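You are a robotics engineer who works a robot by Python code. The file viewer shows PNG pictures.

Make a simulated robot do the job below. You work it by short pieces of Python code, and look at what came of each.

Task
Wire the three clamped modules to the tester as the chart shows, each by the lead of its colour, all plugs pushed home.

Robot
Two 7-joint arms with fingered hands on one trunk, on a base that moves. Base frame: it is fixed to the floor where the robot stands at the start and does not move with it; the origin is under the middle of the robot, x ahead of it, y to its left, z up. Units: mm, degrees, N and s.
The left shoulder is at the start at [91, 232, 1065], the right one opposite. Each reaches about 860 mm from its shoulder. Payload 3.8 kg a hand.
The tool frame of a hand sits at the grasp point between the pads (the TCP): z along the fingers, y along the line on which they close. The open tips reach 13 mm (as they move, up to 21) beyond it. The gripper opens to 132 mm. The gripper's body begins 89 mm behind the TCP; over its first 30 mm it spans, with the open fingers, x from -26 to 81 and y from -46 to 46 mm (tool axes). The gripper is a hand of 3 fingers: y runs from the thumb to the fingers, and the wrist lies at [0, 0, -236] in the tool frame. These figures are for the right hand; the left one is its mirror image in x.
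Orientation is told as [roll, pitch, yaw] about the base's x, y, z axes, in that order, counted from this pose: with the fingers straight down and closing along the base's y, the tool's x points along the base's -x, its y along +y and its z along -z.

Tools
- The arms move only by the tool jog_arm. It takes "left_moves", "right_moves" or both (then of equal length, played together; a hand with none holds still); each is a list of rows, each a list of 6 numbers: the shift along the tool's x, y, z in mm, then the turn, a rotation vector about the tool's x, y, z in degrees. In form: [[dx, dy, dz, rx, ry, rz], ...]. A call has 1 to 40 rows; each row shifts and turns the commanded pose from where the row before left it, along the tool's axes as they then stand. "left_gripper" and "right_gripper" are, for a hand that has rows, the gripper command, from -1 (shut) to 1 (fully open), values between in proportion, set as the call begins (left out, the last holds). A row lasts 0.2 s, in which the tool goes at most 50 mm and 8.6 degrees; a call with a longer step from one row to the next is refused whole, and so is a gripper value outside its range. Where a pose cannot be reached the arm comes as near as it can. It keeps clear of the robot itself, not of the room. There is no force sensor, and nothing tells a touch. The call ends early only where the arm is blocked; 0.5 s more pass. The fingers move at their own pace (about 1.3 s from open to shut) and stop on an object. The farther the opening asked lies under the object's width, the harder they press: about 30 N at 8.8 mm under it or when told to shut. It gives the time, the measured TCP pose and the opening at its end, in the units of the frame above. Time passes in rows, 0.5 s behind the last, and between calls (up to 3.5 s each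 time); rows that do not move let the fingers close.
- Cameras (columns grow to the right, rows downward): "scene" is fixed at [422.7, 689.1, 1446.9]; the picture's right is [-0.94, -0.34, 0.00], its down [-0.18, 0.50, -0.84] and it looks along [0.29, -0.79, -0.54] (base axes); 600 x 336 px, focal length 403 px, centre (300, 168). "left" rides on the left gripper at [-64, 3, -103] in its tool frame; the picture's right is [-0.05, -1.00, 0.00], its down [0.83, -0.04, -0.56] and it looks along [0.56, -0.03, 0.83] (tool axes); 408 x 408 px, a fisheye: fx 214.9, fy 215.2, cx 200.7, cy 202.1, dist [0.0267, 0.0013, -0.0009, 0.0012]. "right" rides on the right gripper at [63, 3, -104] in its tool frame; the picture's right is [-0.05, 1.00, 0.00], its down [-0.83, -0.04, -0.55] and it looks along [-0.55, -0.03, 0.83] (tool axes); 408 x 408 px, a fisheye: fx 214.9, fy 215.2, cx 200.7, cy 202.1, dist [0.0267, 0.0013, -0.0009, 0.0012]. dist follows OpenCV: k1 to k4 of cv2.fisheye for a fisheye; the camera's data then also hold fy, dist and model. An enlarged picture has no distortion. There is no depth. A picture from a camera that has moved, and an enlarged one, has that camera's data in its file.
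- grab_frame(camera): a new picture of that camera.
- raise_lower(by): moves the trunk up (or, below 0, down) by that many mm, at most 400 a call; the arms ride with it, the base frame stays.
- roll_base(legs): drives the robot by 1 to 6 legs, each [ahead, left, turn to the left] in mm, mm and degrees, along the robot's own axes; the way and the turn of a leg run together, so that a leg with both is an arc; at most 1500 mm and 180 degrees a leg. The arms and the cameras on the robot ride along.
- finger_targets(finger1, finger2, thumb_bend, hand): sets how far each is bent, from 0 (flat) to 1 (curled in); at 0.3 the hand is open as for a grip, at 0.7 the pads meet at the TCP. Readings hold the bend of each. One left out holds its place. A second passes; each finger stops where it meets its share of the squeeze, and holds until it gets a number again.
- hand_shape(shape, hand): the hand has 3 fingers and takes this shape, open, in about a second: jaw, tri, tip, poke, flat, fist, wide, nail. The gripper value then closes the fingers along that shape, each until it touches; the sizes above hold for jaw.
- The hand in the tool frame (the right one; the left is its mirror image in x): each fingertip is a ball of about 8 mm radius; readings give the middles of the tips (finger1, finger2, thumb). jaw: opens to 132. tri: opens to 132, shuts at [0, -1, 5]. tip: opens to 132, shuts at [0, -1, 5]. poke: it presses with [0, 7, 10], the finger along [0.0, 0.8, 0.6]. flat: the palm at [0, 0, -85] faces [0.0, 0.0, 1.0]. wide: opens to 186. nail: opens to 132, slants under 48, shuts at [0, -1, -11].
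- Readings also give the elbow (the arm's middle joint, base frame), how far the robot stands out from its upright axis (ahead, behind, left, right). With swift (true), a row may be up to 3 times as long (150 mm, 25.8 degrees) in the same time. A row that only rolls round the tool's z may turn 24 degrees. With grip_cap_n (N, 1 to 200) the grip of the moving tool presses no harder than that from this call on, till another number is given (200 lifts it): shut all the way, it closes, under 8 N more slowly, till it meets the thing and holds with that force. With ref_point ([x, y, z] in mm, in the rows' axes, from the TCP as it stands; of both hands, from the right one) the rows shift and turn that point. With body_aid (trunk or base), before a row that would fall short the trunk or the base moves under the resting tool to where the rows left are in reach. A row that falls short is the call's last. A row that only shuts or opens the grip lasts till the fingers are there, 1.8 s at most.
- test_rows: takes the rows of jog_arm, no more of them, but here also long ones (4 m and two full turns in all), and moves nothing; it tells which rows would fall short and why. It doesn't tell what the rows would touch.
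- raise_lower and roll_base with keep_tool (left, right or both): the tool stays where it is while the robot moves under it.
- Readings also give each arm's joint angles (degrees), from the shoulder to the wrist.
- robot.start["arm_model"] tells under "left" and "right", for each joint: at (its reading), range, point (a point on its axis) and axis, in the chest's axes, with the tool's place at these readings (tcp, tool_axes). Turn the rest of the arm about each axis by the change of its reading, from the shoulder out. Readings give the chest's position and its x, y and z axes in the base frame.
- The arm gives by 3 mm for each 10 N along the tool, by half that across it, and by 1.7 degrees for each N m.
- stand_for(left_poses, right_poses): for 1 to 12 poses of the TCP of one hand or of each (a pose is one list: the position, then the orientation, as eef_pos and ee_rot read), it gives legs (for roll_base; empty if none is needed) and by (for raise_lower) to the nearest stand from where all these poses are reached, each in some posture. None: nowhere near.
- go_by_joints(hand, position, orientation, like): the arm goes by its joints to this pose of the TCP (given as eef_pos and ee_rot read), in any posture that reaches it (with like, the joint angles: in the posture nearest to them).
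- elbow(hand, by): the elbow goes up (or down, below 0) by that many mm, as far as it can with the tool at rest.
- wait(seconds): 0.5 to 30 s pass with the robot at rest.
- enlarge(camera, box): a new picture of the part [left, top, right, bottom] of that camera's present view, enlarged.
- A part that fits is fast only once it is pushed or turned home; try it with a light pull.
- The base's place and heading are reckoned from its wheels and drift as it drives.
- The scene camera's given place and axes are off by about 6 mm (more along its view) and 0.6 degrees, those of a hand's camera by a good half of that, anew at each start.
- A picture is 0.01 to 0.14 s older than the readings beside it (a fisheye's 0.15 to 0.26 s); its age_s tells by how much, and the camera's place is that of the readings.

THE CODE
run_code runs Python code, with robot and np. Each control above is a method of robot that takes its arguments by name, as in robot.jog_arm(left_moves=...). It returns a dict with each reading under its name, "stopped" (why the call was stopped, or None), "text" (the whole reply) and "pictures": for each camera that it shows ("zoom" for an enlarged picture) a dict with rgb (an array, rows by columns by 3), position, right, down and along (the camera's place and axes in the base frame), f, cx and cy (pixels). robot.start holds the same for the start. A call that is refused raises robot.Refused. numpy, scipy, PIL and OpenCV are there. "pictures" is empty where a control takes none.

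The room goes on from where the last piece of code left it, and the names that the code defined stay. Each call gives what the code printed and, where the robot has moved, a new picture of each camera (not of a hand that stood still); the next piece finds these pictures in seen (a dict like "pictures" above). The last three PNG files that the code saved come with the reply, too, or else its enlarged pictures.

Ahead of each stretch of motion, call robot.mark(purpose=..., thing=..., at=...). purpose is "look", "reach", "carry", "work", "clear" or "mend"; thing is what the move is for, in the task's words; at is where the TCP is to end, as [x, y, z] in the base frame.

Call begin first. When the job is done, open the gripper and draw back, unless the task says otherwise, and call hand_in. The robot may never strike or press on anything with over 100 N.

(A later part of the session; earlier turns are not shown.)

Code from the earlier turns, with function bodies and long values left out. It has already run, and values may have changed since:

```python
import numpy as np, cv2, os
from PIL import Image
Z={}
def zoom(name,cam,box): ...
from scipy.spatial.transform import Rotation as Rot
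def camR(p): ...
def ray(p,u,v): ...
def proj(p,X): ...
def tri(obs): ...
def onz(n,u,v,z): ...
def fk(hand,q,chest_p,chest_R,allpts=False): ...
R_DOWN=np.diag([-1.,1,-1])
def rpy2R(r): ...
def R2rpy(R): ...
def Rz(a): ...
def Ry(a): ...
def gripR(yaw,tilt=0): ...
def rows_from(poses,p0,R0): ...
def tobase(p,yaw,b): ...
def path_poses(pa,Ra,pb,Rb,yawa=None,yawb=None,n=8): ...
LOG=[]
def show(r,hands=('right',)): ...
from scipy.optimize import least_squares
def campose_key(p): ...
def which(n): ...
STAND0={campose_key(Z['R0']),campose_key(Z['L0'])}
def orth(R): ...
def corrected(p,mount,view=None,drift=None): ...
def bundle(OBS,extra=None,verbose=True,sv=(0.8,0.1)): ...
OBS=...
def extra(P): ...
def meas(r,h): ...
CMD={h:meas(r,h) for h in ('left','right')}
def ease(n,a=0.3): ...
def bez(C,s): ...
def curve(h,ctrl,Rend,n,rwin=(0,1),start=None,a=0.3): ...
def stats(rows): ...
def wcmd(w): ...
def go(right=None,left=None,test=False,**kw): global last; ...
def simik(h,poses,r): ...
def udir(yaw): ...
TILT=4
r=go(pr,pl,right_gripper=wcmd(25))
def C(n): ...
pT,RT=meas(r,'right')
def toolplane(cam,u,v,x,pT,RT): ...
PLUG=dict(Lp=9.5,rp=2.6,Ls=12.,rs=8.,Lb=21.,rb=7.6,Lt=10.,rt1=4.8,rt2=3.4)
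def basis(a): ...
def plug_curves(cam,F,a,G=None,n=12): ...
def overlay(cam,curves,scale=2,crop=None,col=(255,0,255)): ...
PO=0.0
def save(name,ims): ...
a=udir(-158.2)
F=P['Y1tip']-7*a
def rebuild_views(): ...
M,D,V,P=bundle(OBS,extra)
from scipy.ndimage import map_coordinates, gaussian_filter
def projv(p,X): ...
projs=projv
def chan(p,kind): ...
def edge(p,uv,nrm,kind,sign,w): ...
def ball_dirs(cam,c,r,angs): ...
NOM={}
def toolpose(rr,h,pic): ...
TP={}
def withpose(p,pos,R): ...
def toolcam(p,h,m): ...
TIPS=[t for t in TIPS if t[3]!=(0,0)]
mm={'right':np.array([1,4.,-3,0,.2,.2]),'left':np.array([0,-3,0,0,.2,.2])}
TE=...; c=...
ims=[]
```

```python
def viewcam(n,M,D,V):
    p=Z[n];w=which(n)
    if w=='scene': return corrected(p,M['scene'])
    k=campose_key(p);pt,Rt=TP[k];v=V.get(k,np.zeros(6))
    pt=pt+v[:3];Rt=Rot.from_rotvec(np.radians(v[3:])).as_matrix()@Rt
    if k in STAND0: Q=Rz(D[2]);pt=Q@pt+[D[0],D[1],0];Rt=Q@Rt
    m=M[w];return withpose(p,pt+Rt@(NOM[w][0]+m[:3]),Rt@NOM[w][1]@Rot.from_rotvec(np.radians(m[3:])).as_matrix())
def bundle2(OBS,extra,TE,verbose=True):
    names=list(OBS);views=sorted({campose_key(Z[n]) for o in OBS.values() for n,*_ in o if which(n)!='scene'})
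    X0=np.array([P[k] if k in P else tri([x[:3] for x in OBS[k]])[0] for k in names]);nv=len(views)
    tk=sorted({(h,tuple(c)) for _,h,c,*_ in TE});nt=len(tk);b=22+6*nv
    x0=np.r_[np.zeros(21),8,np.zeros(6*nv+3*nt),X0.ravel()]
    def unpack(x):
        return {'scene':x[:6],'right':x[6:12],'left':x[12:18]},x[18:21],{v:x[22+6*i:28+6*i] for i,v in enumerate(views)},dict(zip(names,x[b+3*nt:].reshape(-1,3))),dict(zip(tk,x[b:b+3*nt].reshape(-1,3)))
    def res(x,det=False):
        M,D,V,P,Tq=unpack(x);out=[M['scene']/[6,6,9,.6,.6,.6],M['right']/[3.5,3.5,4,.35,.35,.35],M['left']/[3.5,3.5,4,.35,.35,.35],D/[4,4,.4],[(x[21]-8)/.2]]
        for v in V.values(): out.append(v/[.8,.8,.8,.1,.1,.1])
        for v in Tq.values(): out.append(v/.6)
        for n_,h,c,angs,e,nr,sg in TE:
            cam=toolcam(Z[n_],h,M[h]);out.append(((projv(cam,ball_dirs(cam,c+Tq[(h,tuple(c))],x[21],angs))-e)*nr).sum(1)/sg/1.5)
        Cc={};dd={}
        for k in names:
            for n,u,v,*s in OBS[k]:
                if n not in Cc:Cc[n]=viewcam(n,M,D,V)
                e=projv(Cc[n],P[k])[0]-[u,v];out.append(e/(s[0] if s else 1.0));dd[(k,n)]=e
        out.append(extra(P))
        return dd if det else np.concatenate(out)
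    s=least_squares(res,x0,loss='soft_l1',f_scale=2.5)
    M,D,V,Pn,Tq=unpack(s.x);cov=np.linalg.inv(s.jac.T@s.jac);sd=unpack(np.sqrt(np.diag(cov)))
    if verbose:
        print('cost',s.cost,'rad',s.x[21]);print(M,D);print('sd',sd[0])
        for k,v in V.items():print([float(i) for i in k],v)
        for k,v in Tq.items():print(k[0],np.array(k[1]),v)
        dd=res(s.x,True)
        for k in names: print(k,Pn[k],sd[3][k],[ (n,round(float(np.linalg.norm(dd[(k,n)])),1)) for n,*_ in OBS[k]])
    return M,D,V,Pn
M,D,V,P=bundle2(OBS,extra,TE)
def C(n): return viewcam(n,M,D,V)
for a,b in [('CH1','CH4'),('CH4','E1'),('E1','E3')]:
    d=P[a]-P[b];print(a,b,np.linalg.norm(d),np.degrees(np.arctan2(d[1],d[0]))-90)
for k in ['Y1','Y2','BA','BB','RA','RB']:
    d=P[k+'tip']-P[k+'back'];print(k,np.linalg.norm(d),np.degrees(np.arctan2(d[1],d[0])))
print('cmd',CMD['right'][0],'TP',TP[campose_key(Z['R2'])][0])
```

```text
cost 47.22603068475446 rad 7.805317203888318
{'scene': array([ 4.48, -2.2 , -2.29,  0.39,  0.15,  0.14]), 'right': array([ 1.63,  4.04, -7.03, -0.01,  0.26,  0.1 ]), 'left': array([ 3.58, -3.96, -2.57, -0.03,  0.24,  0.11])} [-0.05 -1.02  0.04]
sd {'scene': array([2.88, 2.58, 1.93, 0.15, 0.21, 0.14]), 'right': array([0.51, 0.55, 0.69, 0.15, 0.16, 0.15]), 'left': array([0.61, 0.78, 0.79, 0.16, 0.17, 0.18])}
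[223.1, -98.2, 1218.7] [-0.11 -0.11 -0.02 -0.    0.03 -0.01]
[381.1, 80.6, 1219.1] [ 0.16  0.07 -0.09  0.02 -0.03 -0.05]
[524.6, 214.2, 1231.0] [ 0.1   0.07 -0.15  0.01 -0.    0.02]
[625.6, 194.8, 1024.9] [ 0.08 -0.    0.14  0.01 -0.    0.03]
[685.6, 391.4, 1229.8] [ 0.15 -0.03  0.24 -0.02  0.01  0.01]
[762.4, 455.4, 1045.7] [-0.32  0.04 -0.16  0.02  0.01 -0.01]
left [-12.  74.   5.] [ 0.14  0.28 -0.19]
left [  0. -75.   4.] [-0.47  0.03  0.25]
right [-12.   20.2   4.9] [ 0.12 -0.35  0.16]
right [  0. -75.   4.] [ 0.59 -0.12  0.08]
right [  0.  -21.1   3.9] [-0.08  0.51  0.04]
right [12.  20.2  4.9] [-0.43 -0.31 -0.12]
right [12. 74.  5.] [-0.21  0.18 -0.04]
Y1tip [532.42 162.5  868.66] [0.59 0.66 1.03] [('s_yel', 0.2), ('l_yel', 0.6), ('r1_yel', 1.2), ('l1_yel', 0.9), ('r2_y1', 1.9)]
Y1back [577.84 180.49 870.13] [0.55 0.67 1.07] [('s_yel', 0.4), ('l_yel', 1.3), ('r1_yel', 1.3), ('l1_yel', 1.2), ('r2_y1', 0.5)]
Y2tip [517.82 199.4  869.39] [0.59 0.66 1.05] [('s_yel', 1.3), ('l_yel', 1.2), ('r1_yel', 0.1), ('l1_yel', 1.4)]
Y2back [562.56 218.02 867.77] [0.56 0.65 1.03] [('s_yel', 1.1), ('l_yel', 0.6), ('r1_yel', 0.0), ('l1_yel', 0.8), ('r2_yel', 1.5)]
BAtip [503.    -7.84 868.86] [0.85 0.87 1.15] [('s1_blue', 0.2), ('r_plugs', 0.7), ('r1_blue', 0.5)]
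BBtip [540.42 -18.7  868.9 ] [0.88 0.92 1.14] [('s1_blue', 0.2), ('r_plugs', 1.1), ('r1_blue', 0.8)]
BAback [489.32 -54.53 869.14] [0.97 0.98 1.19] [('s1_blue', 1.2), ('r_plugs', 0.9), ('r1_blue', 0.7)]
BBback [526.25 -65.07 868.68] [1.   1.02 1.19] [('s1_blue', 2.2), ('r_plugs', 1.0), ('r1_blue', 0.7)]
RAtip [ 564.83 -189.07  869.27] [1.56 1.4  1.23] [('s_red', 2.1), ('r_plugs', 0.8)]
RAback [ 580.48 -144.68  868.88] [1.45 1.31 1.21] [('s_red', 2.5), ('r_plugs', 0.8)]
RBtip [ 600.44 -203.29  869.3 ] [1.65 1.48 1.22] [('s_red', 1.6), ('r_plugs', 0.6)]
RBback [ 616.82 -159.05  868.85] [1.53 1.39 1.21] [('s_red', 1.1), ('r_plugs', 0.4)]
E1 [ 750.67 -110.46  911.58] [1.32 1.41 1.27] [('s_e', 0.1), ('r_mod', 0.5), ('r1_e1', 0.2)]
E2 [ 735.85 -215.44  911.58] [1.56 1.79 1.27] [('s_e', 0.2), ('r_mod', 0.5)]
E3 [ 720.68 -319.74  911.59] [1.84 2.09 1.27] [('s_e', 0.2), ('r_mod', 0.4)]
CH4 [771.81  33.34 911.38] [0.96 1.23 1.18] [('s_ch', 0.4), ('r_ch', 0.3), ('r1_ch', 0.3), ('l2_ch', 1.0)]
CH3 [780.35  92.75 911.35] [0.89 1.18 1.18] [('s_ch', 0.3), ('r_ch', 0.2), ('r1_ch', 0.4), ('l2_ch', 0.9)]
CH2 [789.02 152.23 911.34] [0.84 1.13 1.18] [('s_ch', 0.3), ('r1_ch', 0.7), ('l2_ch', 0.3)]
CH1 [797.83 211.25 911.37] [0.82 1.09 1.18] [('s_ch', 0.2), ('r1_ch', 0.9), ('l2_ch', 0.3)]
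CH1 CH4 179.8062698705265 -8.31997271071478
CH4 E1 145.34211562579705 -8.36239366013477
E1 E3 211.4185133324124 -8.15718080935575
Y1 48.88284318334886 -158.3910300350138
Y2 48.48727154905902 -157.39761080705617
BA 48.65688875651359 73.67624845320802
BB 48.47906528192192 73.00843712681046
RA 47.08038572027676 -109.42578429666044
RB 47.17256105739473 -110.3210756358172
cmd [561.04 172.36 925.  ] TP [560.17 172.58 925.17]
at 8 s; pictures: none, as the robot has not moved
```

```python
PLUG.update(Lp=8.9,rp=2.6,Ls=12,rs=7.8,Lb=20.3,rb=7.3,Lt=10,rt1=4.5,rt2=3.1)
SPEC={'bodya':('chroma',-1,1),'bodyb':('chroma',-1,1),'boota':('chroma',-1,2),'bootb':('chroma',-1,2),'joint':('chroma',-1,1),
      'sleevea':('lum',0,2),'sleeveb':('lum',0,2),'front':('lum',0,1.5),'pina':('lum',0,2),'pinb':('lum',0,2),'tip':('lum',0,2)}
def visible(cam,X,F,a,G,name,occ=()):
    o=cam['position'];ok=np.ones(len(X),bool)
    t=np.linspace(0.4,60,120)
    for i,x in enumerate(X):
        d=(o-x)/np.linalg.norm(o-x);q=x+np.outer(t,d)-F;s=q@a;rr=np.linalg.norm(q-np.outer(s,a),axis=1)
        hit=((s<0.3)&(s>-G['Ls'])&(rr<G['rs']+.3))|((s<-G['Ls'])&(s>-G['Ls']-G['Lb'])&(rr<G['rb']))
        if name[:3] in('pin','tip','boo') and hit.any(): ok[i]=False
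    return ok
def plug_edges(cam,F,a,G,w,use=None):
    cv=plug_curves(cam,F,a,G);E={};teal=chan(cam,'tealmask') if False else None
    A=cam['rgb'].astype(float);tm=((A[...,1]-A[...,0]>22)&(A[...,2]-A[...,0]>15)&(A[...,2]-A[...,1]<18)).astype(np.uint8)
    tm=cv2.dilate(cv2.morphologyEx(tm,cv2.MORPH_OPEN,np.ones((3,3),np.uint8)),np.ones((7,7),np.uint8))
    for k,(kind,sg,sig) in SPEC.items():
        if use and k not in use: continue
        X=cv[k];uv=projv(cam,X);tg=np.gradient(uv,axis=0);nr=np.c_[tg[:,1],-tg[:,0]];nr/=np.linalg.norm(nr,axis=1)[:,None]+1e-9
        s=(X-F)@a
        if k in('joint','front'): ref=uv-projv(cam,X-a)
        elif k=='tip': ref=uv-projv(cam,F+a*(G['Lp']-G['rp']))
        else: ref=uv-projv(cam,F+np.outer(s,a))
        nr*=np.sign((nr*ref).sum(1))[:,None]
        e,st=edge(cam,uv,nr,kind,sg,w);ok=(st>(5 if kind=='chroma' else 3.5))&visible(cam,X,F,a,G,k)
        ij=np.clip(e.astype(int),0,[tm.shape[1]-1,tm.shape[0]-1]);ok&=tm[ij[:,1],ij[:,0]]==0
        if ok.any(): E[k]=(np.where(ok)[0],e[ok],nr[ok],sig)
    return E
def plug_res(cam,F,a,G,E):
    cv=plug_curves(cam,F,a,G);return np.concatenate([((projv(cam,cv[k][i])-e)*nr).sum(1)/sig for k,(i,e,nr,sig) in E.items()] or [np.zeros(0)])
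def adir(yaw,pit): return udir(yaw)*np.cos(np.radians(pit))+np.array([0,0,np.sin(np.radians(pit))])
ZP=869.1
vs=[('r2_y1','Y1'),('s_yel','Y1'),('s_yel','Y2'),('r1_blue','BA'),('r1_blue','BB'),('s1_blue','BA'),('s1_blue','BB'),('r1_yel','Y1'),('r1_yel','Y2'),('l1_yel','Y1'),('l1_yel','Y2')]
cams=[C(n) for n,_ in vs];keys=list(PLUG)
x=[]
for n,k in vs:
    d=P[k+'tip']-P[k+'back'];y=np.degrees(np.arctan2(d[1],d[0]));F=P[k+'tip']-6.3*udir(y);x+=[F[0],F[1],y]
x=np.r_[[PLUG[k] for k in keys],x];g0=x[:9].copy()
for w in(4,3,2):
    G=dict(zip(keys,x[:9]));Es=[plug_edges(c,np.r_[x[9+3*i:11+3*i],ZP],udir(x[11+3*i]),G,w) for i,c in enumerate(cams)]
    def f(x):
        G=dict(zip(keys,x[:9]));return np.concatenate([(x[:9]-g0)/[1,1,1,1,.05,1,.05,1,1]]+[plug_res(c,np.r_[x[9+3*i:11+3*i],ZP],udir(x[11+3*i]),G,Es[i])*2 for i,c in enumerate(cams)])
    s=least_squares(f,x,loss='soft_l1');x=s.x
G=dict(zip(keys,x[:9]));print({k:round(float(v),2) for k,v in G.items()},s.cost,len(s.fun))
for i,v in enumerate(vs):print(v,x[9+3*i:12+3*i])
def ov(i,sc,crop): return overlay(cams[i],plug_curves(cams[i],np.r_[x[9+3*i:11+3*i],ZP],udir(x[11+3*i]),G).values(),sc,crop)
save('o1.png',[ov(0,2,(110,20,300,408)),np.vstack([ov(1,3,(160,60,380,170)),ov(3,3,(100,100,320,220))])])
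```

```text
{'Lp': 9.09, 'rp': 2.01, 'Ls': 11.97, 'rs': 7.45, 'Lb': 20.3, 'rb': 6.9, 'Lt': 10.0, 'rt1': 4.36, 'rt2': 2.88} 314.4234947705881 1263
('r2_y1', 'Y1') [ 538.98  164.61 -157.64]
('s_yel', 'Y1') [ 538.67  164.86 -159.53]
('s_yel', 'Y2') [ 524.46  202.02 -155.02]
('r1_blue', 'BA') [500.84 -14.19  73.43]
('r1_blue', 'BB') [538.09 -25.01  72.84]
('s1_blue', 'BA') [501.38 -14.64  72.86]
('s1_blue', 'BB') [538.66 -25.5   71.88]
('r1_yel', 'Y1') [ 538.55  164.68 -156.98]
('r1_yel', 'Y2') [ 523.94  201.94 -156.58]
('l1_yel', 'Y1') [ 538.66  164.86 -158.76]
('l1_yel', 'Y2') [ 524.59  201.92 -155.89]
at 8 s; pictures: o1.png
```

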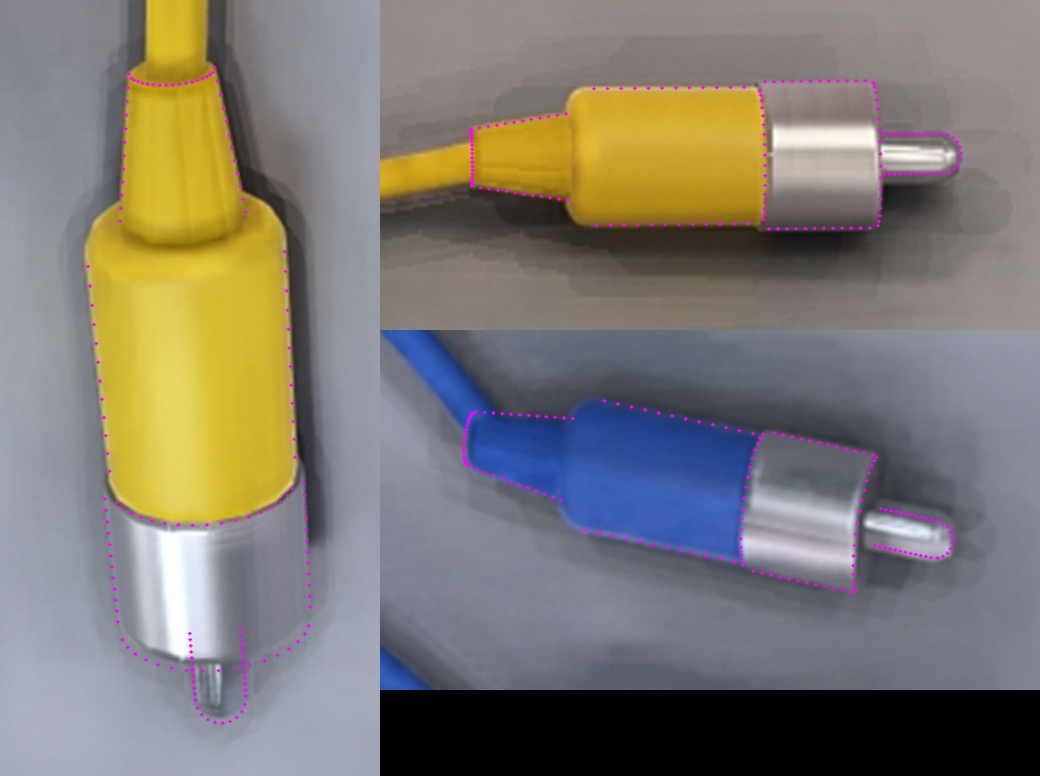

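```python
PLUG.update(Lp=9,rp=2.0,Ls=12,rs=7.5,Lb=20.2,rb=7.0,Lt=10,rt1=4.4,rt2=2.95)
def reg(r,h,name,pic):
    Z[name]=pic;TP[campose_key(pic)]=toolpose(r,h,pic);return TP[campose_key(pic)]
pr=curve('right',[[560.3,171.8,900],[560.3,171.8,875.4]],gripR(-158.2,TILT),6,a=0.45)
r=go(pr)
print(reg(r,'right','R3',robot.grab_frame(camera='right')['pictures']['right'])[0])
zoom('r3','right',[140,125,260,245])
zoom('s3','scene',[275,245,375,301])
zoom('l3','left',[15,110,83,178])
```

```text
{'right_moves': (6, np.float64(11.7), np.float64(0.0))}
t 9.2 stopped None
right [559.3, 174.3, 876.1] [-0.2, -4.1, -158.4] w 25.3 | fk [560.65 172.17 875.11] [  -0.2    -4.13 -158.36]
  tips [[11.7, 20.2, 4.9], [-12.5, 20.1, 5.0], [-0.6, -21.1, 3.9]] bend [0.63, 0.63, 0.62]
  q [142.7, 44.9, -99.3, 110.3, 116.0, -71.5, 154.7] elbow [537.0, -102.9, 1203.1]
chest [205.7, 178.8, 1049.1] base [155.6, 179.5, -0.2]
  meas-cmd right [-0.32  1.43  0.2 ] [ 0.14  0.18 -0.19]
[559.68 173.29 875.64]
r3 (408, 408, 3) {'position': array([625.7, 196.2, 974.9]), 'right': array([ 0.32, -0.95, -0.  ]), 'down': array([-0.75, -0.25,  0.61]), 'along': array([-0.58, -0.2 , -0.79]), 'f': 684.3, 'cx': 206.2, 'cy': 264.0, 'age_s': 0.207}
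s3 (336, 600, 3) {'position': array([ 422.7,  689.1, 1446.9]), 'right': array([-0.94, -0.34,  0.  ]), 'down': array([-0.18,  0.5 , -0.84]), 'along': array([ 0.29, -0.79, -0.54]), 'f': 2415.8, 'cx': 150.0, 'cy': -462.0, 'age_s': 0.099}
l3 (408, 408, 3) {'position': array([ 762.3,  455.4, 1046.1]), 'right': array([ 1.  ,  0.07, -0.03]), 'down': array([ 0.05, -0.36,  0.93]), 'along': array([ 0.06, -0.93, -0.36]), 'f': 654.5, 'cx': 804.6, 'cy': 443.6, 'age_s': 0.188}
at 9 s; pictures: scene, right, 089_zoom.png, 090_zoom.png, 091_zoom.png
```

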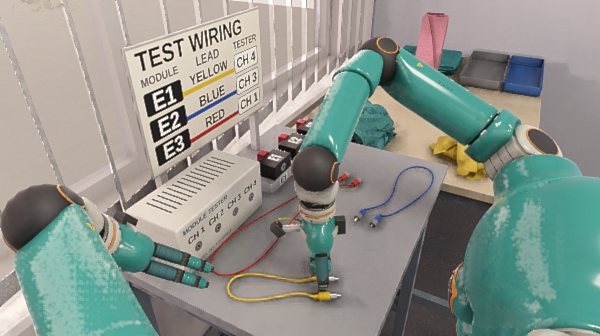

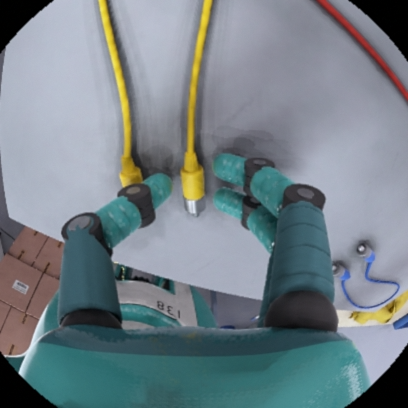

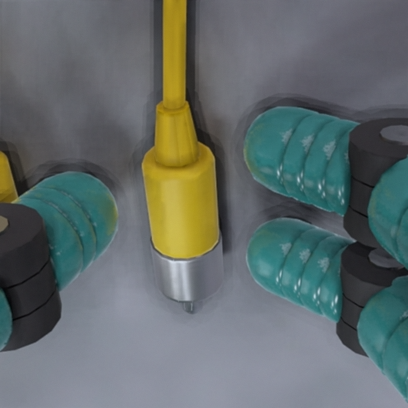

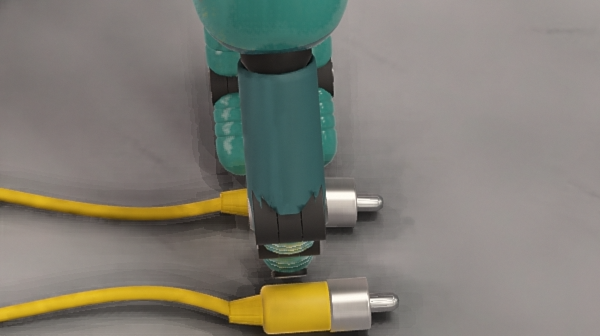

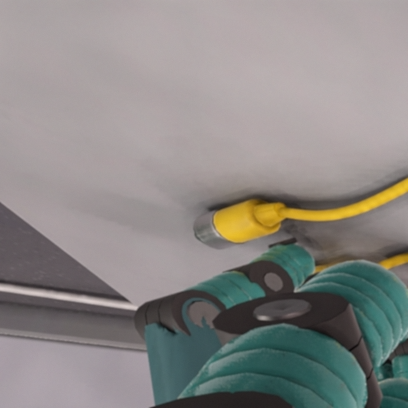

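```python
def fit_plug(cams,x0,prior=None,ws=(8,5,3,2),use=None,Rref=np.eye(3),verbose=True):
    """x = F(3), yaw, pitch; axis = Rref @ adir(yaw,pitch)"""
    x=np.array(x0,float);x0=x.copy();sg=np.array(prior if prior is not None else [10,10,10,10,10.])
    for w in ws:
        Es=[plug_edges(c,x[:3],Rref@adir(x[3],x[4]),PLUG,w,use) for c in cams]
        f=lambda x:np.concatenate([(x-x0)/sg]+[plug_res(c,x[:3],Rref@adir(x[3],x[4]),PLUG,E)*1.5 for c,E in zip(cams,Es)])
        s=least_squares(f,x,loss='soft_l1');x=s.x
    if verbose: print('fit',x,'sd',np.sqrt(np.diag(np.linalg.inv(s.jac.T@s.jac))),'cost',round(s.cost,1),'n',len(s.fun),{k:len(v[0]) for k,v in Es[0].items()})
    return x
# frame H: the tool frame turned so that x is along the pin, z is up (towards the wrist)
def hcam(n):
    c=toolcam(Z[n],'right',M['right']);return withpose(c,R_DOWN@c['position'],R_DOWN@camR(c))
c=hcam('r3');x=fit_plug([c],[21.7,-1.5,-7.5,0,-4])
save('o1.png',[overlay(c,list(plug_curves(c,x[:3],adir(*x[3:])).values()),3,(100,80,300,330))])
```

```text
fit [ 22.37  -0.35 -14.14   0.5   -8.08] sd [0.29 0.06 0.39 0.15 0.55] cost 6.0 n 96 {'bodya': 12, 'bodyb': 12, 'boota': 9, 'bootb': 9, 'joint': 17, 'sleevea': 5, 'sleeveb': 11, 'front': 13, 'tip': 3}
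at 9 s; pictures: o1.png
```

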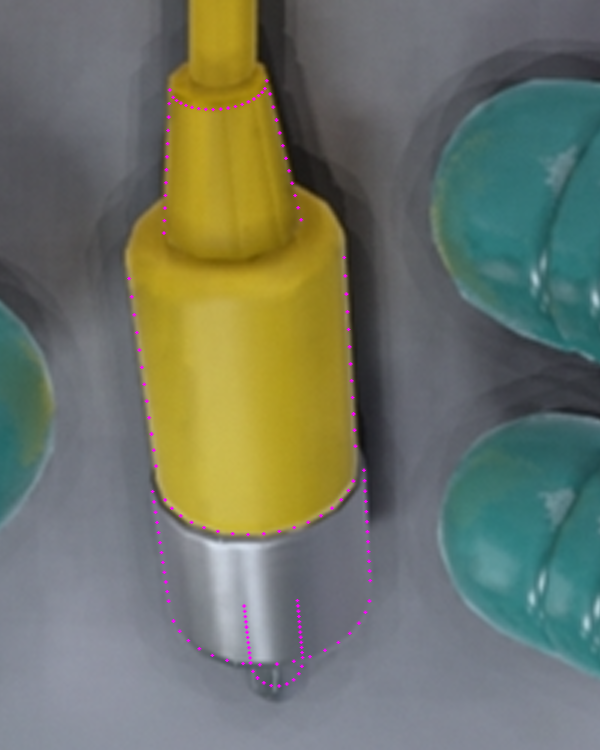

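```python
def edge_rgb(p,uv,nrm,w):
    if '_rgbf' not in p: p['_rgbf']=[gaussian_filter(p['rgb'][...,i].astype(float),0.5) for i in range(3)]
    t=np.arange(-w,w+.01,.1);out=[];st=[];H,W=p['rgb'].shape[:2]
    for q,n in zip(uv,nrm):
        pts=q+np.outer(t,n)-.5
        g=np.sqrt(sum(np.gradient(map_coordinates(im,[pts[:,1],pts[:,0]],order=3,mode='nearest',prefilter=False),.1)**2 for im in p['_rgbf'])/3)
        i=np.argmax(g);out.append(q+t[i]*n);st.append(g[i] if 0<i<len(t)-1 and 1<q[0]<W-1 and 1<q[1]<H-1 else 0)
    return np.array(out),np.array(st)
_edge0=edge
def edge(p,uv,nrm,kind,sign,w):
    if kind=='teal': return _edge0(p,uv,nrm,kind,sign,w)
    if kind=='chroma':
        e,s=_edge0(p,uv,nrm,kind,sign,w);e2,s2=edge_rgb(p,e+nrm*0.8,nrm,2.5);return np.where((s2>0)[:,None],e2,e),s
    return edge_rgb(p,uv,nrm,w)
print(Z['r3']['rgb'][200,138:152]);print(Z['r3']['rgb'][200,212:224])
c=hcam('r3')
x1=fit_plug([c],[21.7,-1,-8.4,0.5,-5.5],prior=[5,5,.05,5,.5])
x2=fit_plug([c],[21.7,-1,-8.4,0.5,-5.5],prior=[5,5,5,5,5])
save('o1.png',[overlay(c,list(plug_curves(c,x[:3],adir(*x[3:])).values()),3,(100,80,300,330)) for x in(x1,x2)])
```

```text
[[106 110 115]
 [101 105 110]
 [103 107 112]
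 [104 107 113]
 [105 108 114]
 [104 107 112]
 [ 98 101 104]
 [102 101  95]
 [132 126  98]
 [165 153  97]
 [168 151  70]
 [167 148  53]
 [169 149  46]
 [172 152  44]]
[[155 134  41]
 [150 129  44]
 [142 123  48]
 [139 122  61]
 [136 123  80]
 [ 83  76  52]
 [ 37  34  27]
 [ 39  39  39]
 [ 40  41  43]
 [ 41  42  44]
 [ 43  44  46]
 [ 48  48  52]]
fit [19.44  0.01 -8.46  0.75 -5.43] sd [0.12 0.08 0.1  0.21 0.37] cost 52.1 n 92 {'bodya': 12, 'bodyb': 12, 'boota': 8, 'bootb': 10, 'joint': 17, 'sleevea': 5, 'sleeveb': 10, 'front': 4, 'tip': 9}
fit [ 21.16  -0.28 -12.94   0.31 -10.37] sd [0.28 0.06 0.38 0.14 0.53] cost 16.0 n 98 {'bodya': 12, 'bodyb': 12, 'boota': 9, 'bootb': 9, 'joint': 17, 'sleevea': 6, 'sleeveb': 12, 'front': 13, 'tip': 3}
at 9 s; pictures: o1.png
```

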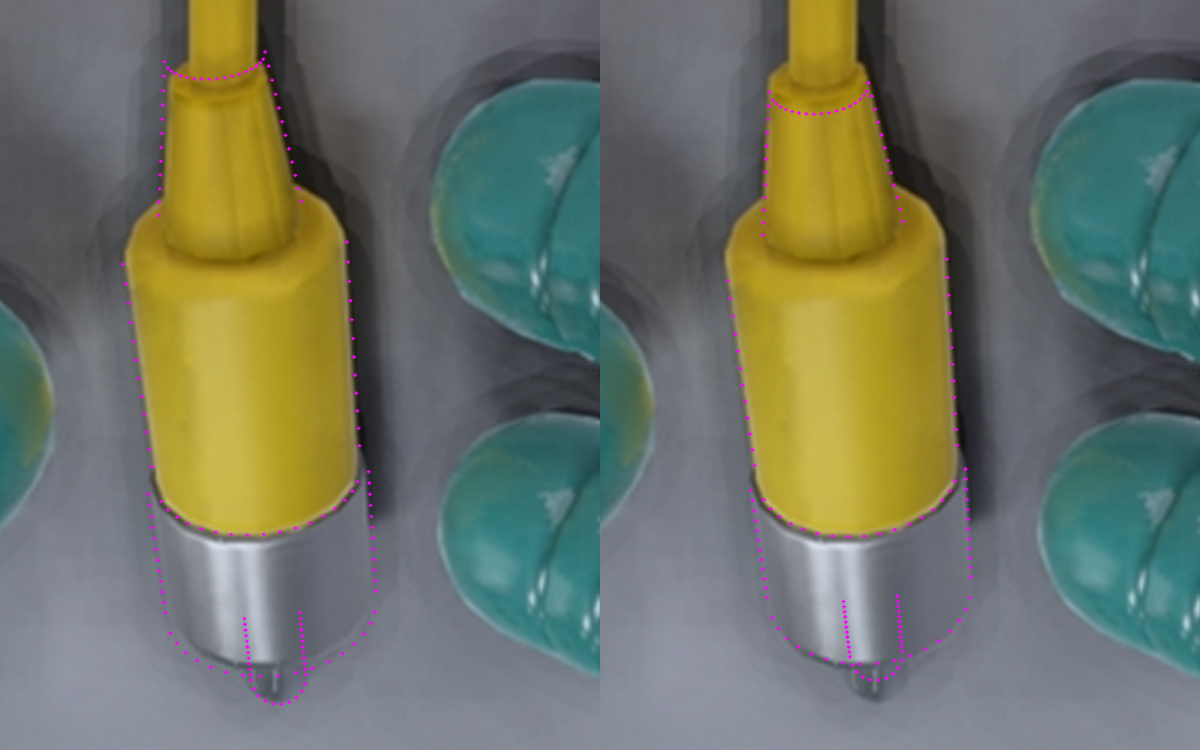

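```python
TP[campose_key(Z['l3'])]=TP[campose_key(Z['L2'])];V[campose_key(Z['l3'])]=V[campose_key(Z['L2'])]
p3,R3=TP[campose_key(Z['R3'])]
tips=[np.array(t) for t in([12,20,4.9],[-12,20,5],[0,-20.6,3.95])]
F1=np.array([538.7,164.7,868.9]);F2=np.array([524.4,201.95,869.2])
ims=[]
for n_,sc,crop in(('s3',3,(190,110,420,336)),('l3',4,(170,170,350,340))):
    c=C(n_)
    ims.append(overlay(c,[ball_dirs(c,p3+R3@t,7.8,np.arange(0,360,8)) for t in tips]+list(plug_curves(c,F1,adir(-158.3,-1.5)).values())+list(plug_curves(c,F2,adir(-157,1.8)).values()),sc,crop))
save('o1.png',ims)
c=hcam('r2_y1');print('r2 free');x=fit_plug([c],[18.3,-1,-58,0.5,-5.5],prior=[5,5,5,5,.3])
p2,R2=TP[campose_key(Z['R2'])];print(p2+R2@R_DOWN@x[:3])
c=hcam('r3');x=fit_plug([c],[21.7,-1,-8.4,0.5,-5.5],prior=[5,5,5,5,.3]);print(p3+R3@R_DOWN@x[:3])
```

```text
r2 free
fit [ 17.94  -0.4  -58.77   0.21  -8.02] sd [0.2  0.04 0.38 0.1  0.5 ] cost 24.8 n 107 {'bodya': 12, 'bodyb': 12, 'boota': 10, 'bootb': 10, 'joint': 17, 'sleevea': 10, 'sleeveb': 10, 'front': 12, 'pina': 3, 'pinb': 2, 'tip': 4}
[539.46 164.82 867.84]
fit [ 21.55  -0.25 -12.58   0.52  -7.82] sd [0.28 0.06 0.39 0.15 0.67] cost 29.1 n 94 {'bodya': 12, 'bodyb': 12, 'boota': 10, 'bootb': 9, 'joint': 17, 'sleevea': 6, 'sleeveb': 11, 'front': 9, 'tip': 3}
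[538.75 165.3  864.65]
at 9 s; pictures: o1.png
```

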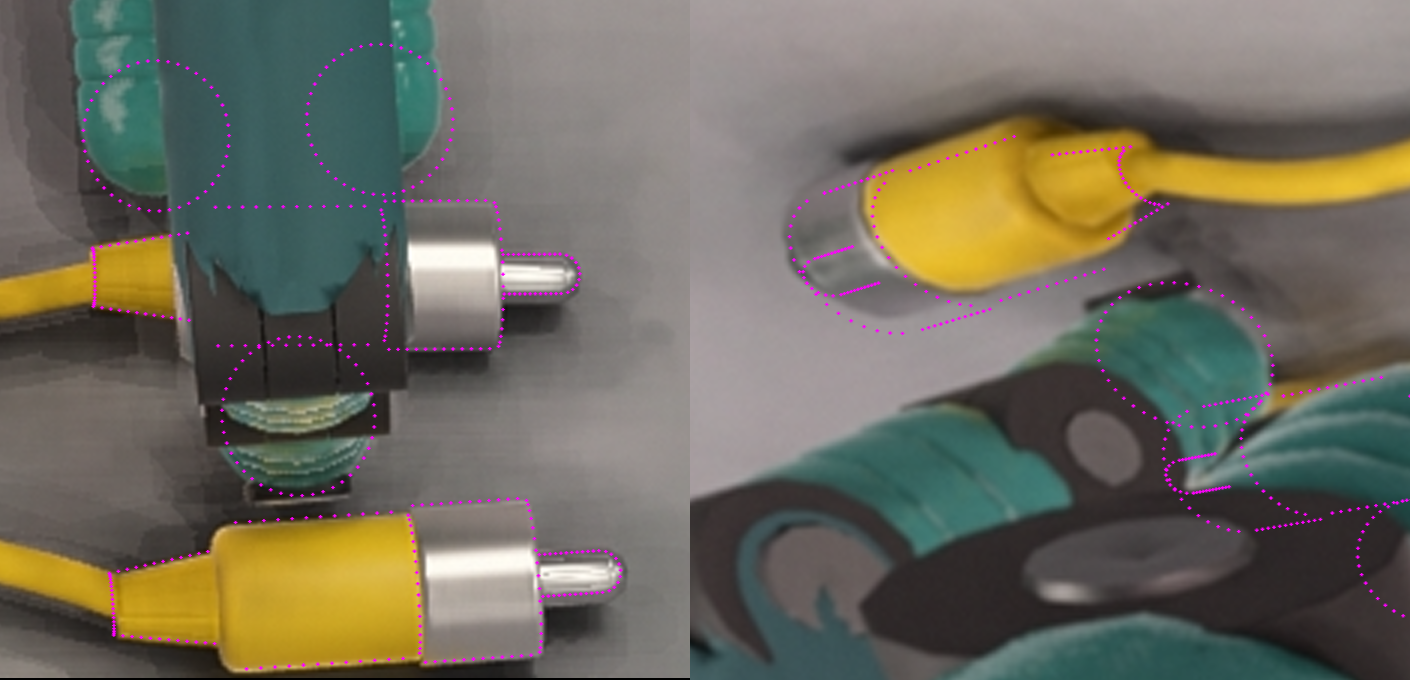

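```python
zoom('r3_b','right',[318,225,386,293])
zoom('r3_y','right',[115,140,205,230])
zoom('r3_y1','right',[158,148,228,218])
save('o1.png',[cv2.resize(Z['R2']['rgb'][200:268,320:388],None,fx=10,fy=10,interpolation=cv2.INTER_CUBIC),cv2.resize(Z['r3_b']['rgb'],None,fx=2,fy=2,interpolation=cv2.INTER_CUBIC)])
save('o2.png',[cv2.resize(Z['r3_y']['rgb'],None,fx=2,fy=2,interpolation=cv2.INTER_CUBIC),cv2.resize(Z['r3_y1']['rgb'],None,fx=2,fy=2,interpolation=cv2.INTER_CUBIC)])
save('o3.png',[cv2.resize(Z['r2_yel']['rgb'],None,fx=2,fy=2,interpolation=cv2.INTER_CUBIC),cv2.resize(Z['r2_y1']['rgb'],None,fx=2,fy=2,interpolation=cv2.INTER_CUBIC)])
for k in['BAtip','BBtip','BAback','BBback']:print(k,(projv(C('R2'),P[k])-[320,200])*10,projv(C('r3_b'),P[k])*2)
for k in['Y1tip','Y1back','Y2back']:print(k,projv(C('r3_y'),P[k])*2,projv(C('r3_y1'),P[k])*2+[816,0],projv(C('r2_yel'),P[k])*2,projv(C('r2_y1'),P[k])*2+[816,0])
```

```text
r3_b (408, 408, 3) {'position': array([625.7, 196.2, 974.9]), 'right': array([ 0.32, -0.95, -0.  ]), 'down': array([-0.75, -0.25,  0.61]), 'along': array([-0.58, -0.2 , -0.79]), 'f': 660.2, 'cx': -398.9, 'cy': -32.7, 'age_s': 0.207}
r3_y (408, 408, 3) {'position': array([625.7, 196.2, 974.9]), 'right': array([ 0.32, -0.95, -0.  ]), 'down': array([-0.75, -0.25,  0.61]), 'along': array([-0.58, -0.2 , -0.79]), 'f': 902.9, 'cx': 389.2, 'cy': 282.5, 'age_s': 0.207}
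r3_y1 (408, 408, 3) {'position': array([625.7, 196.2, 974.9]), 'right': array([ 0.32, -0.95, -0.  ]), 'down': array([-0.75, -0.25,  0.61]), 'along': array([-0.58, -0.2 , -0.79]), 'f': 1217.1, 'cx': 249.3, 'cy': 316.4, 'age_s': 0.207}
BAtip [[-26.8 393.6]] [[170.51 429.02]]
BBtip [[212.55 201.54]] [[434.37 299.99]]
BAback [[135.37 515.15]] [[334.09 523.32]]
BBback [[347.9  347.34]] [[584.01 412.83]]
Y1tip [[743.63 697.48]] [[1267.73  811.38]] [[622.25 585.66]] [[1249.69  732.79]]
Y1back [[698.46 169.06]] [[1206.85   99.08]] [[591.93 128.61]] [[1209.04  119.93]]
Y2back [[110.78 187.59]] [[414.66 124.06]] [[147.31 143.53]] [[612.85 139.94]]
at 9 s; pictures: o1.png, o2.png, o3.png
```

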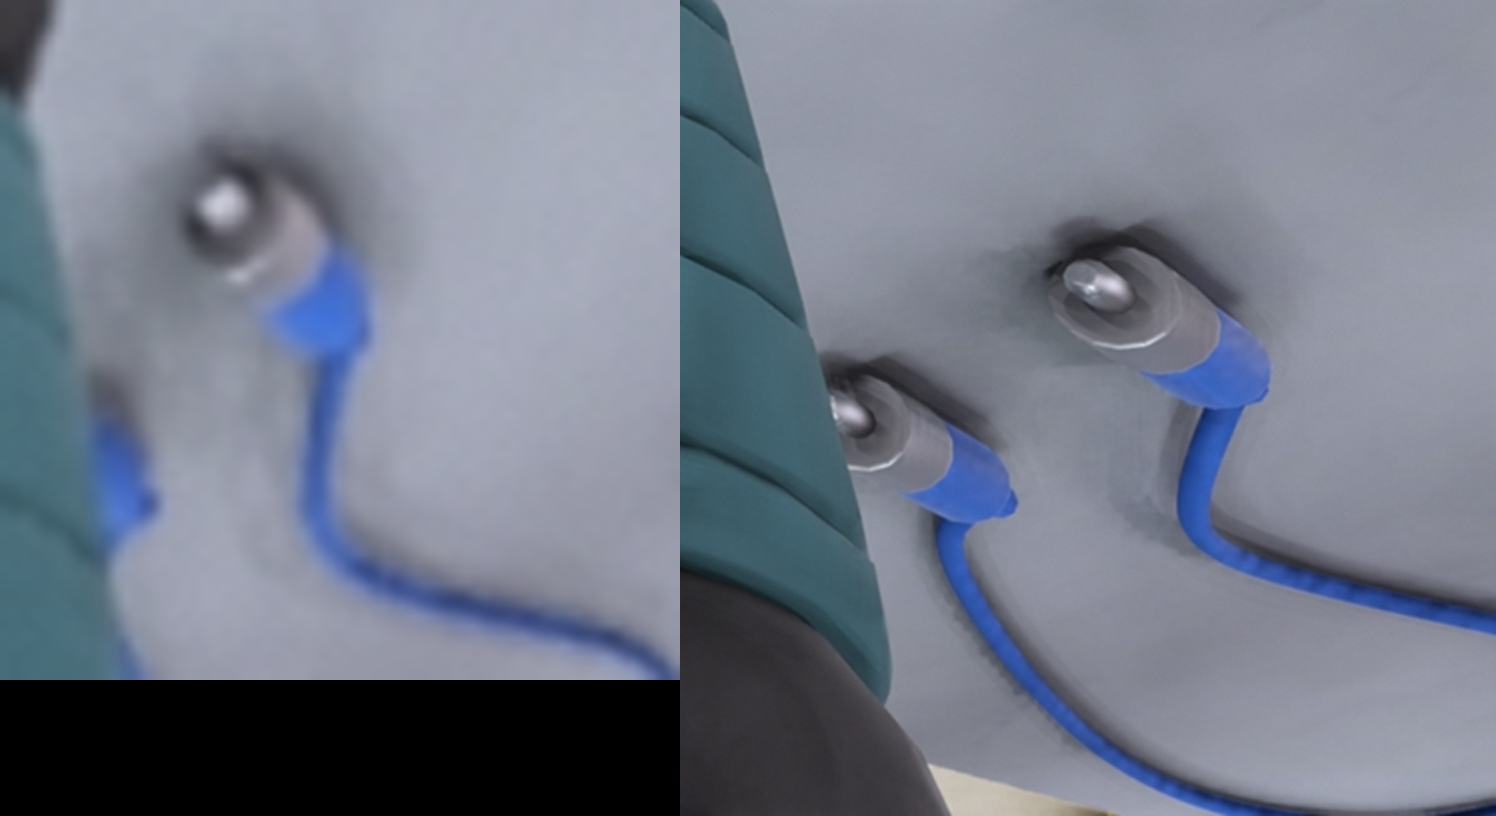

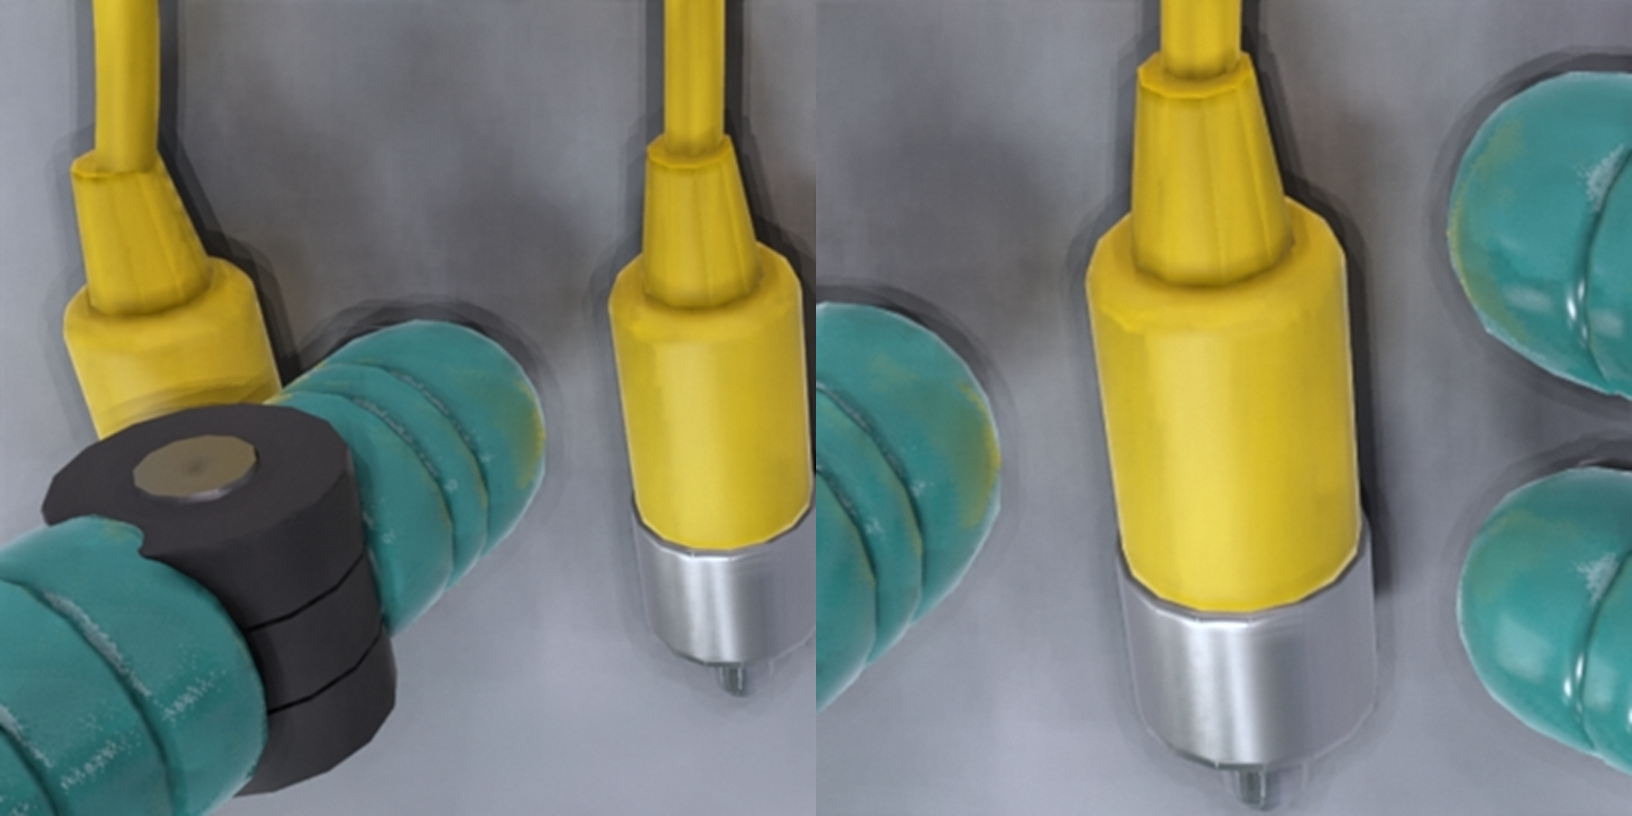

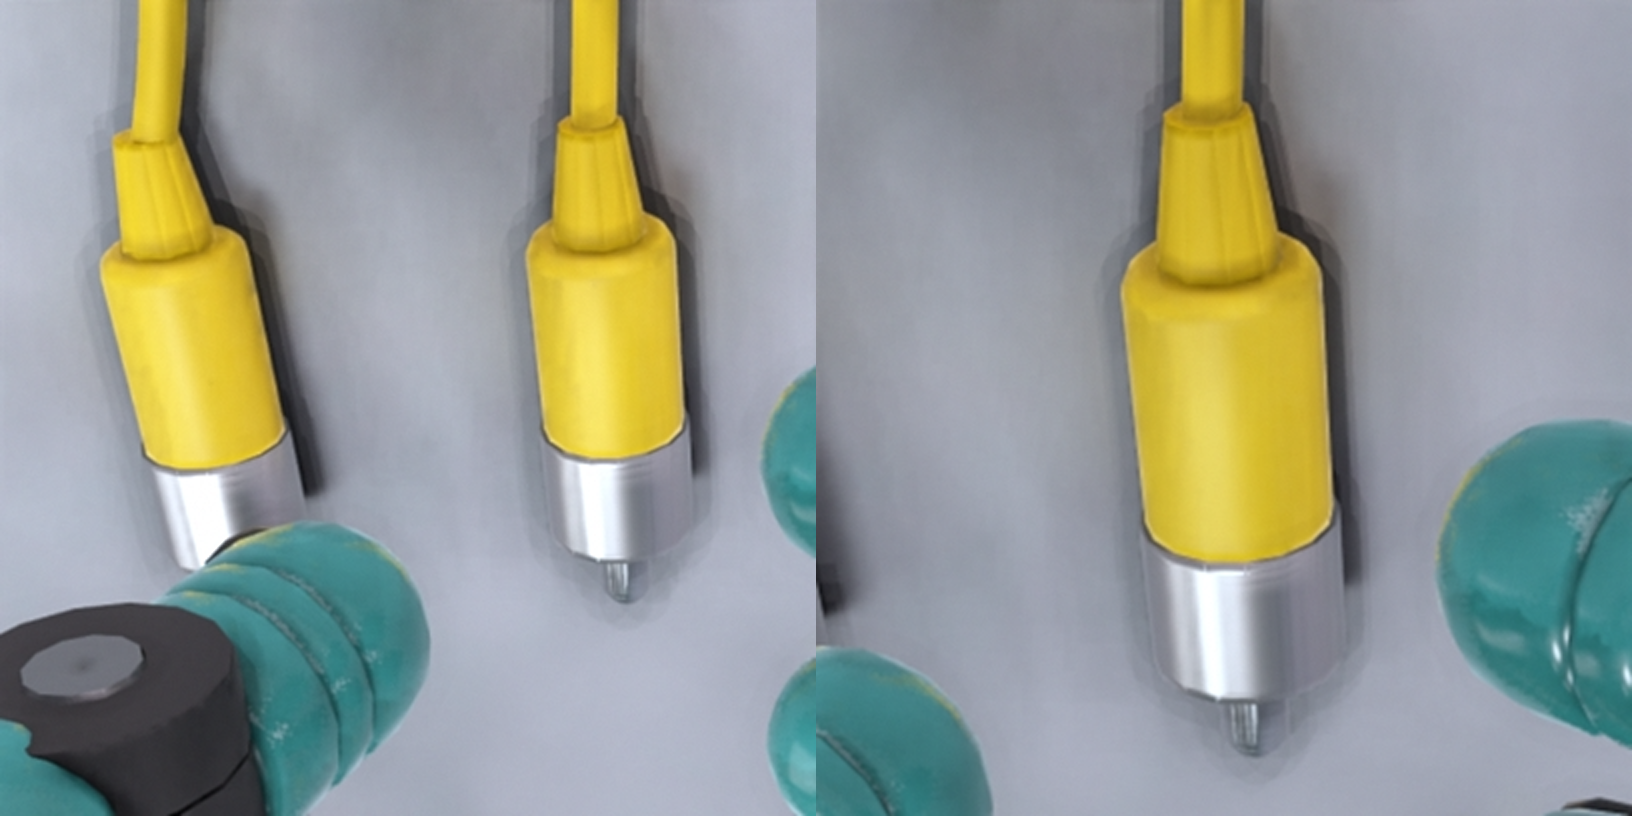

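```python
def hold(n=1): return [CMD['right']]*n
robot.mark(purpose='reach',thing='yellow lead, first plug',at=[560,172,875])
r=go(hold(1),right_gripper=-1)
print(reg(r,'right','R4',robot.grab_frame(camera='right')['pictures']['right'])[0])
BOXH=[158,148,228,218]
zoom('r4','right',[155,148,230,223])
zoom('s4','scene',[275,245,375,301])
zoom('l4','left',[15,110,83,178])
```

```text
{'right_moves': (1, np.float64(0.0), np.float64(0.0))}
t 10.8 stopped None
right [559.4, 174.2, 876.4] [-0.2, -4.1, -158.4] w 9.5 | fk [560.64 171.84 875.79] [  -0.19   -4.05 -158.34]
  tips [[12.6, 12.0, 4.7], [-11.9, 11.9, 5.3], [0.1, -9.5, 3.8]] bend [0.68, 0.68, 0.68]
  q [142.8, 45.0, -99.3, 110.4, 116.0, -71.5, 154.7] elbow [539.7, -103.2, 1200.5]
chest [205.7, 178.8, 1049.1] base [155.6, 179.5, -0.2]
  meas-cmd right [-0.27  1.22  0.69] [ 0.15  0.14 -0.18]
[559.74 173.11 876.08]
r4 (408, 408, 3) {'position': array([625.7, 196.1, 975.3]), 'right': array([ 0.32, -0.95, -0.  ]), 'down': array([-0.75, -0.25,  0.61]), 'along': array([-0.58, -0.2 , -0.79]), 'f': 1135.3, 'cx': 249.3, 'cy': 295.1, 'age_s': 0.236}
s4 (336, 600, 3) {'position': array([ 422.7,  689.1, 1446.9]), 'right': array([-0.94, -0.34,  0.  ]), 'down': array([-0.18,  0.5 , -0.84]), 'along': array([ 0.29, -0.79, -0.54]), 'f': 2415.8, 'cx': 150.0, 'cy': -462.0, 'age_s': 0.095}
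l4 (408, 408, 3) {'position': array([ 762.3,  455.4, 1046.1]), 'right': array([ 1.  ,  0.07, -0.03]), 'down': array([ 0.05, -0.36,  0.93]), 'along': array([ 0.06, -0.93, -0.36]), 'f': 654.5, 'cx': 804.6, 'cy': 443.6, 'age_s': 0.183}
at 11 s; pictures: scene, right, 098_zoom.png, 099_zoom.png, 100_zoom.png
```

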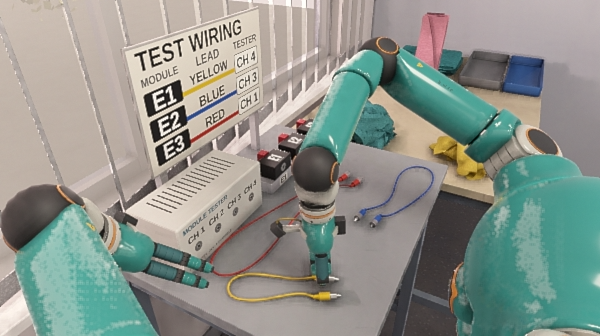

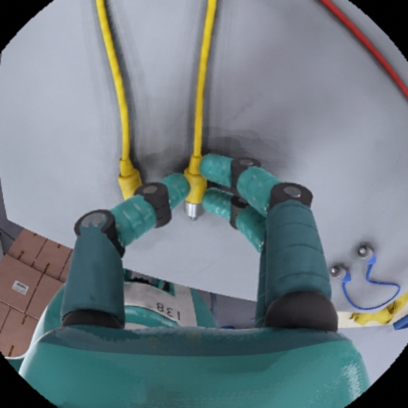

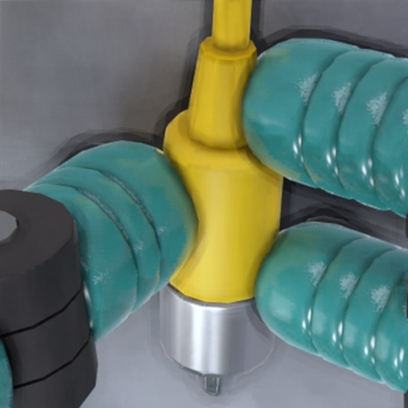

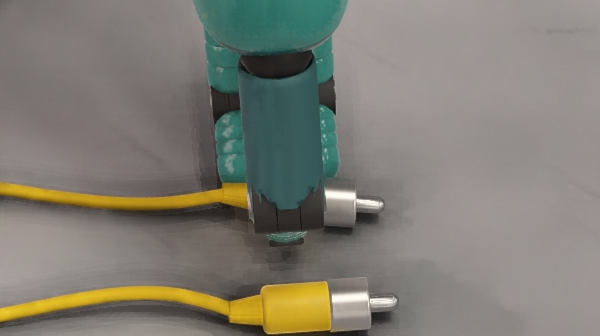

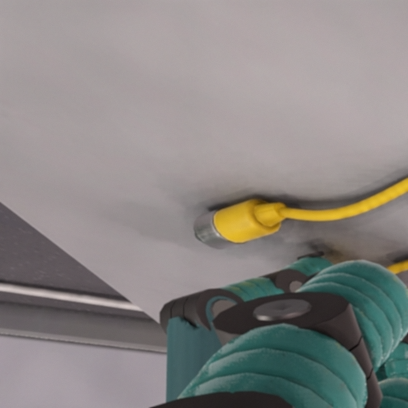

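```python
zoom('r4_b','right',[318,225,386,293])
p4,R4=TP[campose_key(Z['R4'])]
c=hcam('r4')
x1=fit_plug([c],[21.7,0,-8.4,0.5,-4.5],prior=[5,5,5,5,.5])
x2=fit_plug([c],[21.7,0,-8.4,0.5,-4.5],prior=[5,5,.05,5,.5])
tips=[np.array(t) for t in r['right_fingertips']]
save('o1.png',[overlay(c,list(plug_curves(c,x[:3],adir(*x[3:])).values())+[ball_dirs(c,R_DOWN@t,7.8,np.arange(0,360,6)) for t in tips],2) for x in(x1,x2)])
c=C('r4_b');FB=np.array([538.35,-25.25,869.1]);FA=np.array([501.1,-14.4,869.1])
i1=overlay(c,list(plug_curves(c,FB,adir(72.6,0)).values())+list(plug_curves(c,FA,adir(73.2,0)).values()),3,(60,90,330,290))
c=C('s4');i2=overlay(c,[ball_dirs(c,p4+R4@t,7.8,np.arange(0,360,8)) for t in tips]+list(plug_curves(c,F1,adir(-158.3,-1.5)).values()),3,(190,110,420,336))
save('o2.png',[i1,i2])
```

```text
r4_b (408, 408, 3) {'position': array([625.7, 196.1, 975.3]), 'right': array([ 0.32, -0.95, -0.  ]), 'down': array([-0.75, -0.25,  0.61]), 'along': array([-0.58, -0.2 , -0.79]), 'f': 660.2, 'cx': -398.9, 'cy': -32.7, 'age_s': 0.236}
fit [ 28.06  -0.87 -17.31  -2.96  -4.55] sd [0.73 0.09 0.93 0.24 0.45] cost 10.9 n 38 {'bodyb': 1, 'boota': 1, 'bootb': 1, 'joint': 11, 'front': 15, 'pinb': 1, 'tip': 3}
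fit [20.88 -0.47 -8.41 -2.21 -7.89] sd [0.09 0.06 0.05 0.31 0.4 ] cost 20.0 n 39 {'bodyb': 1, 'boota': 1, 'bootb': 1, 'joint': 5, 'sleevea': 6, 'front': 15, 'tip': 5}
at 11 s; pictures: o1.png, o2.png
```

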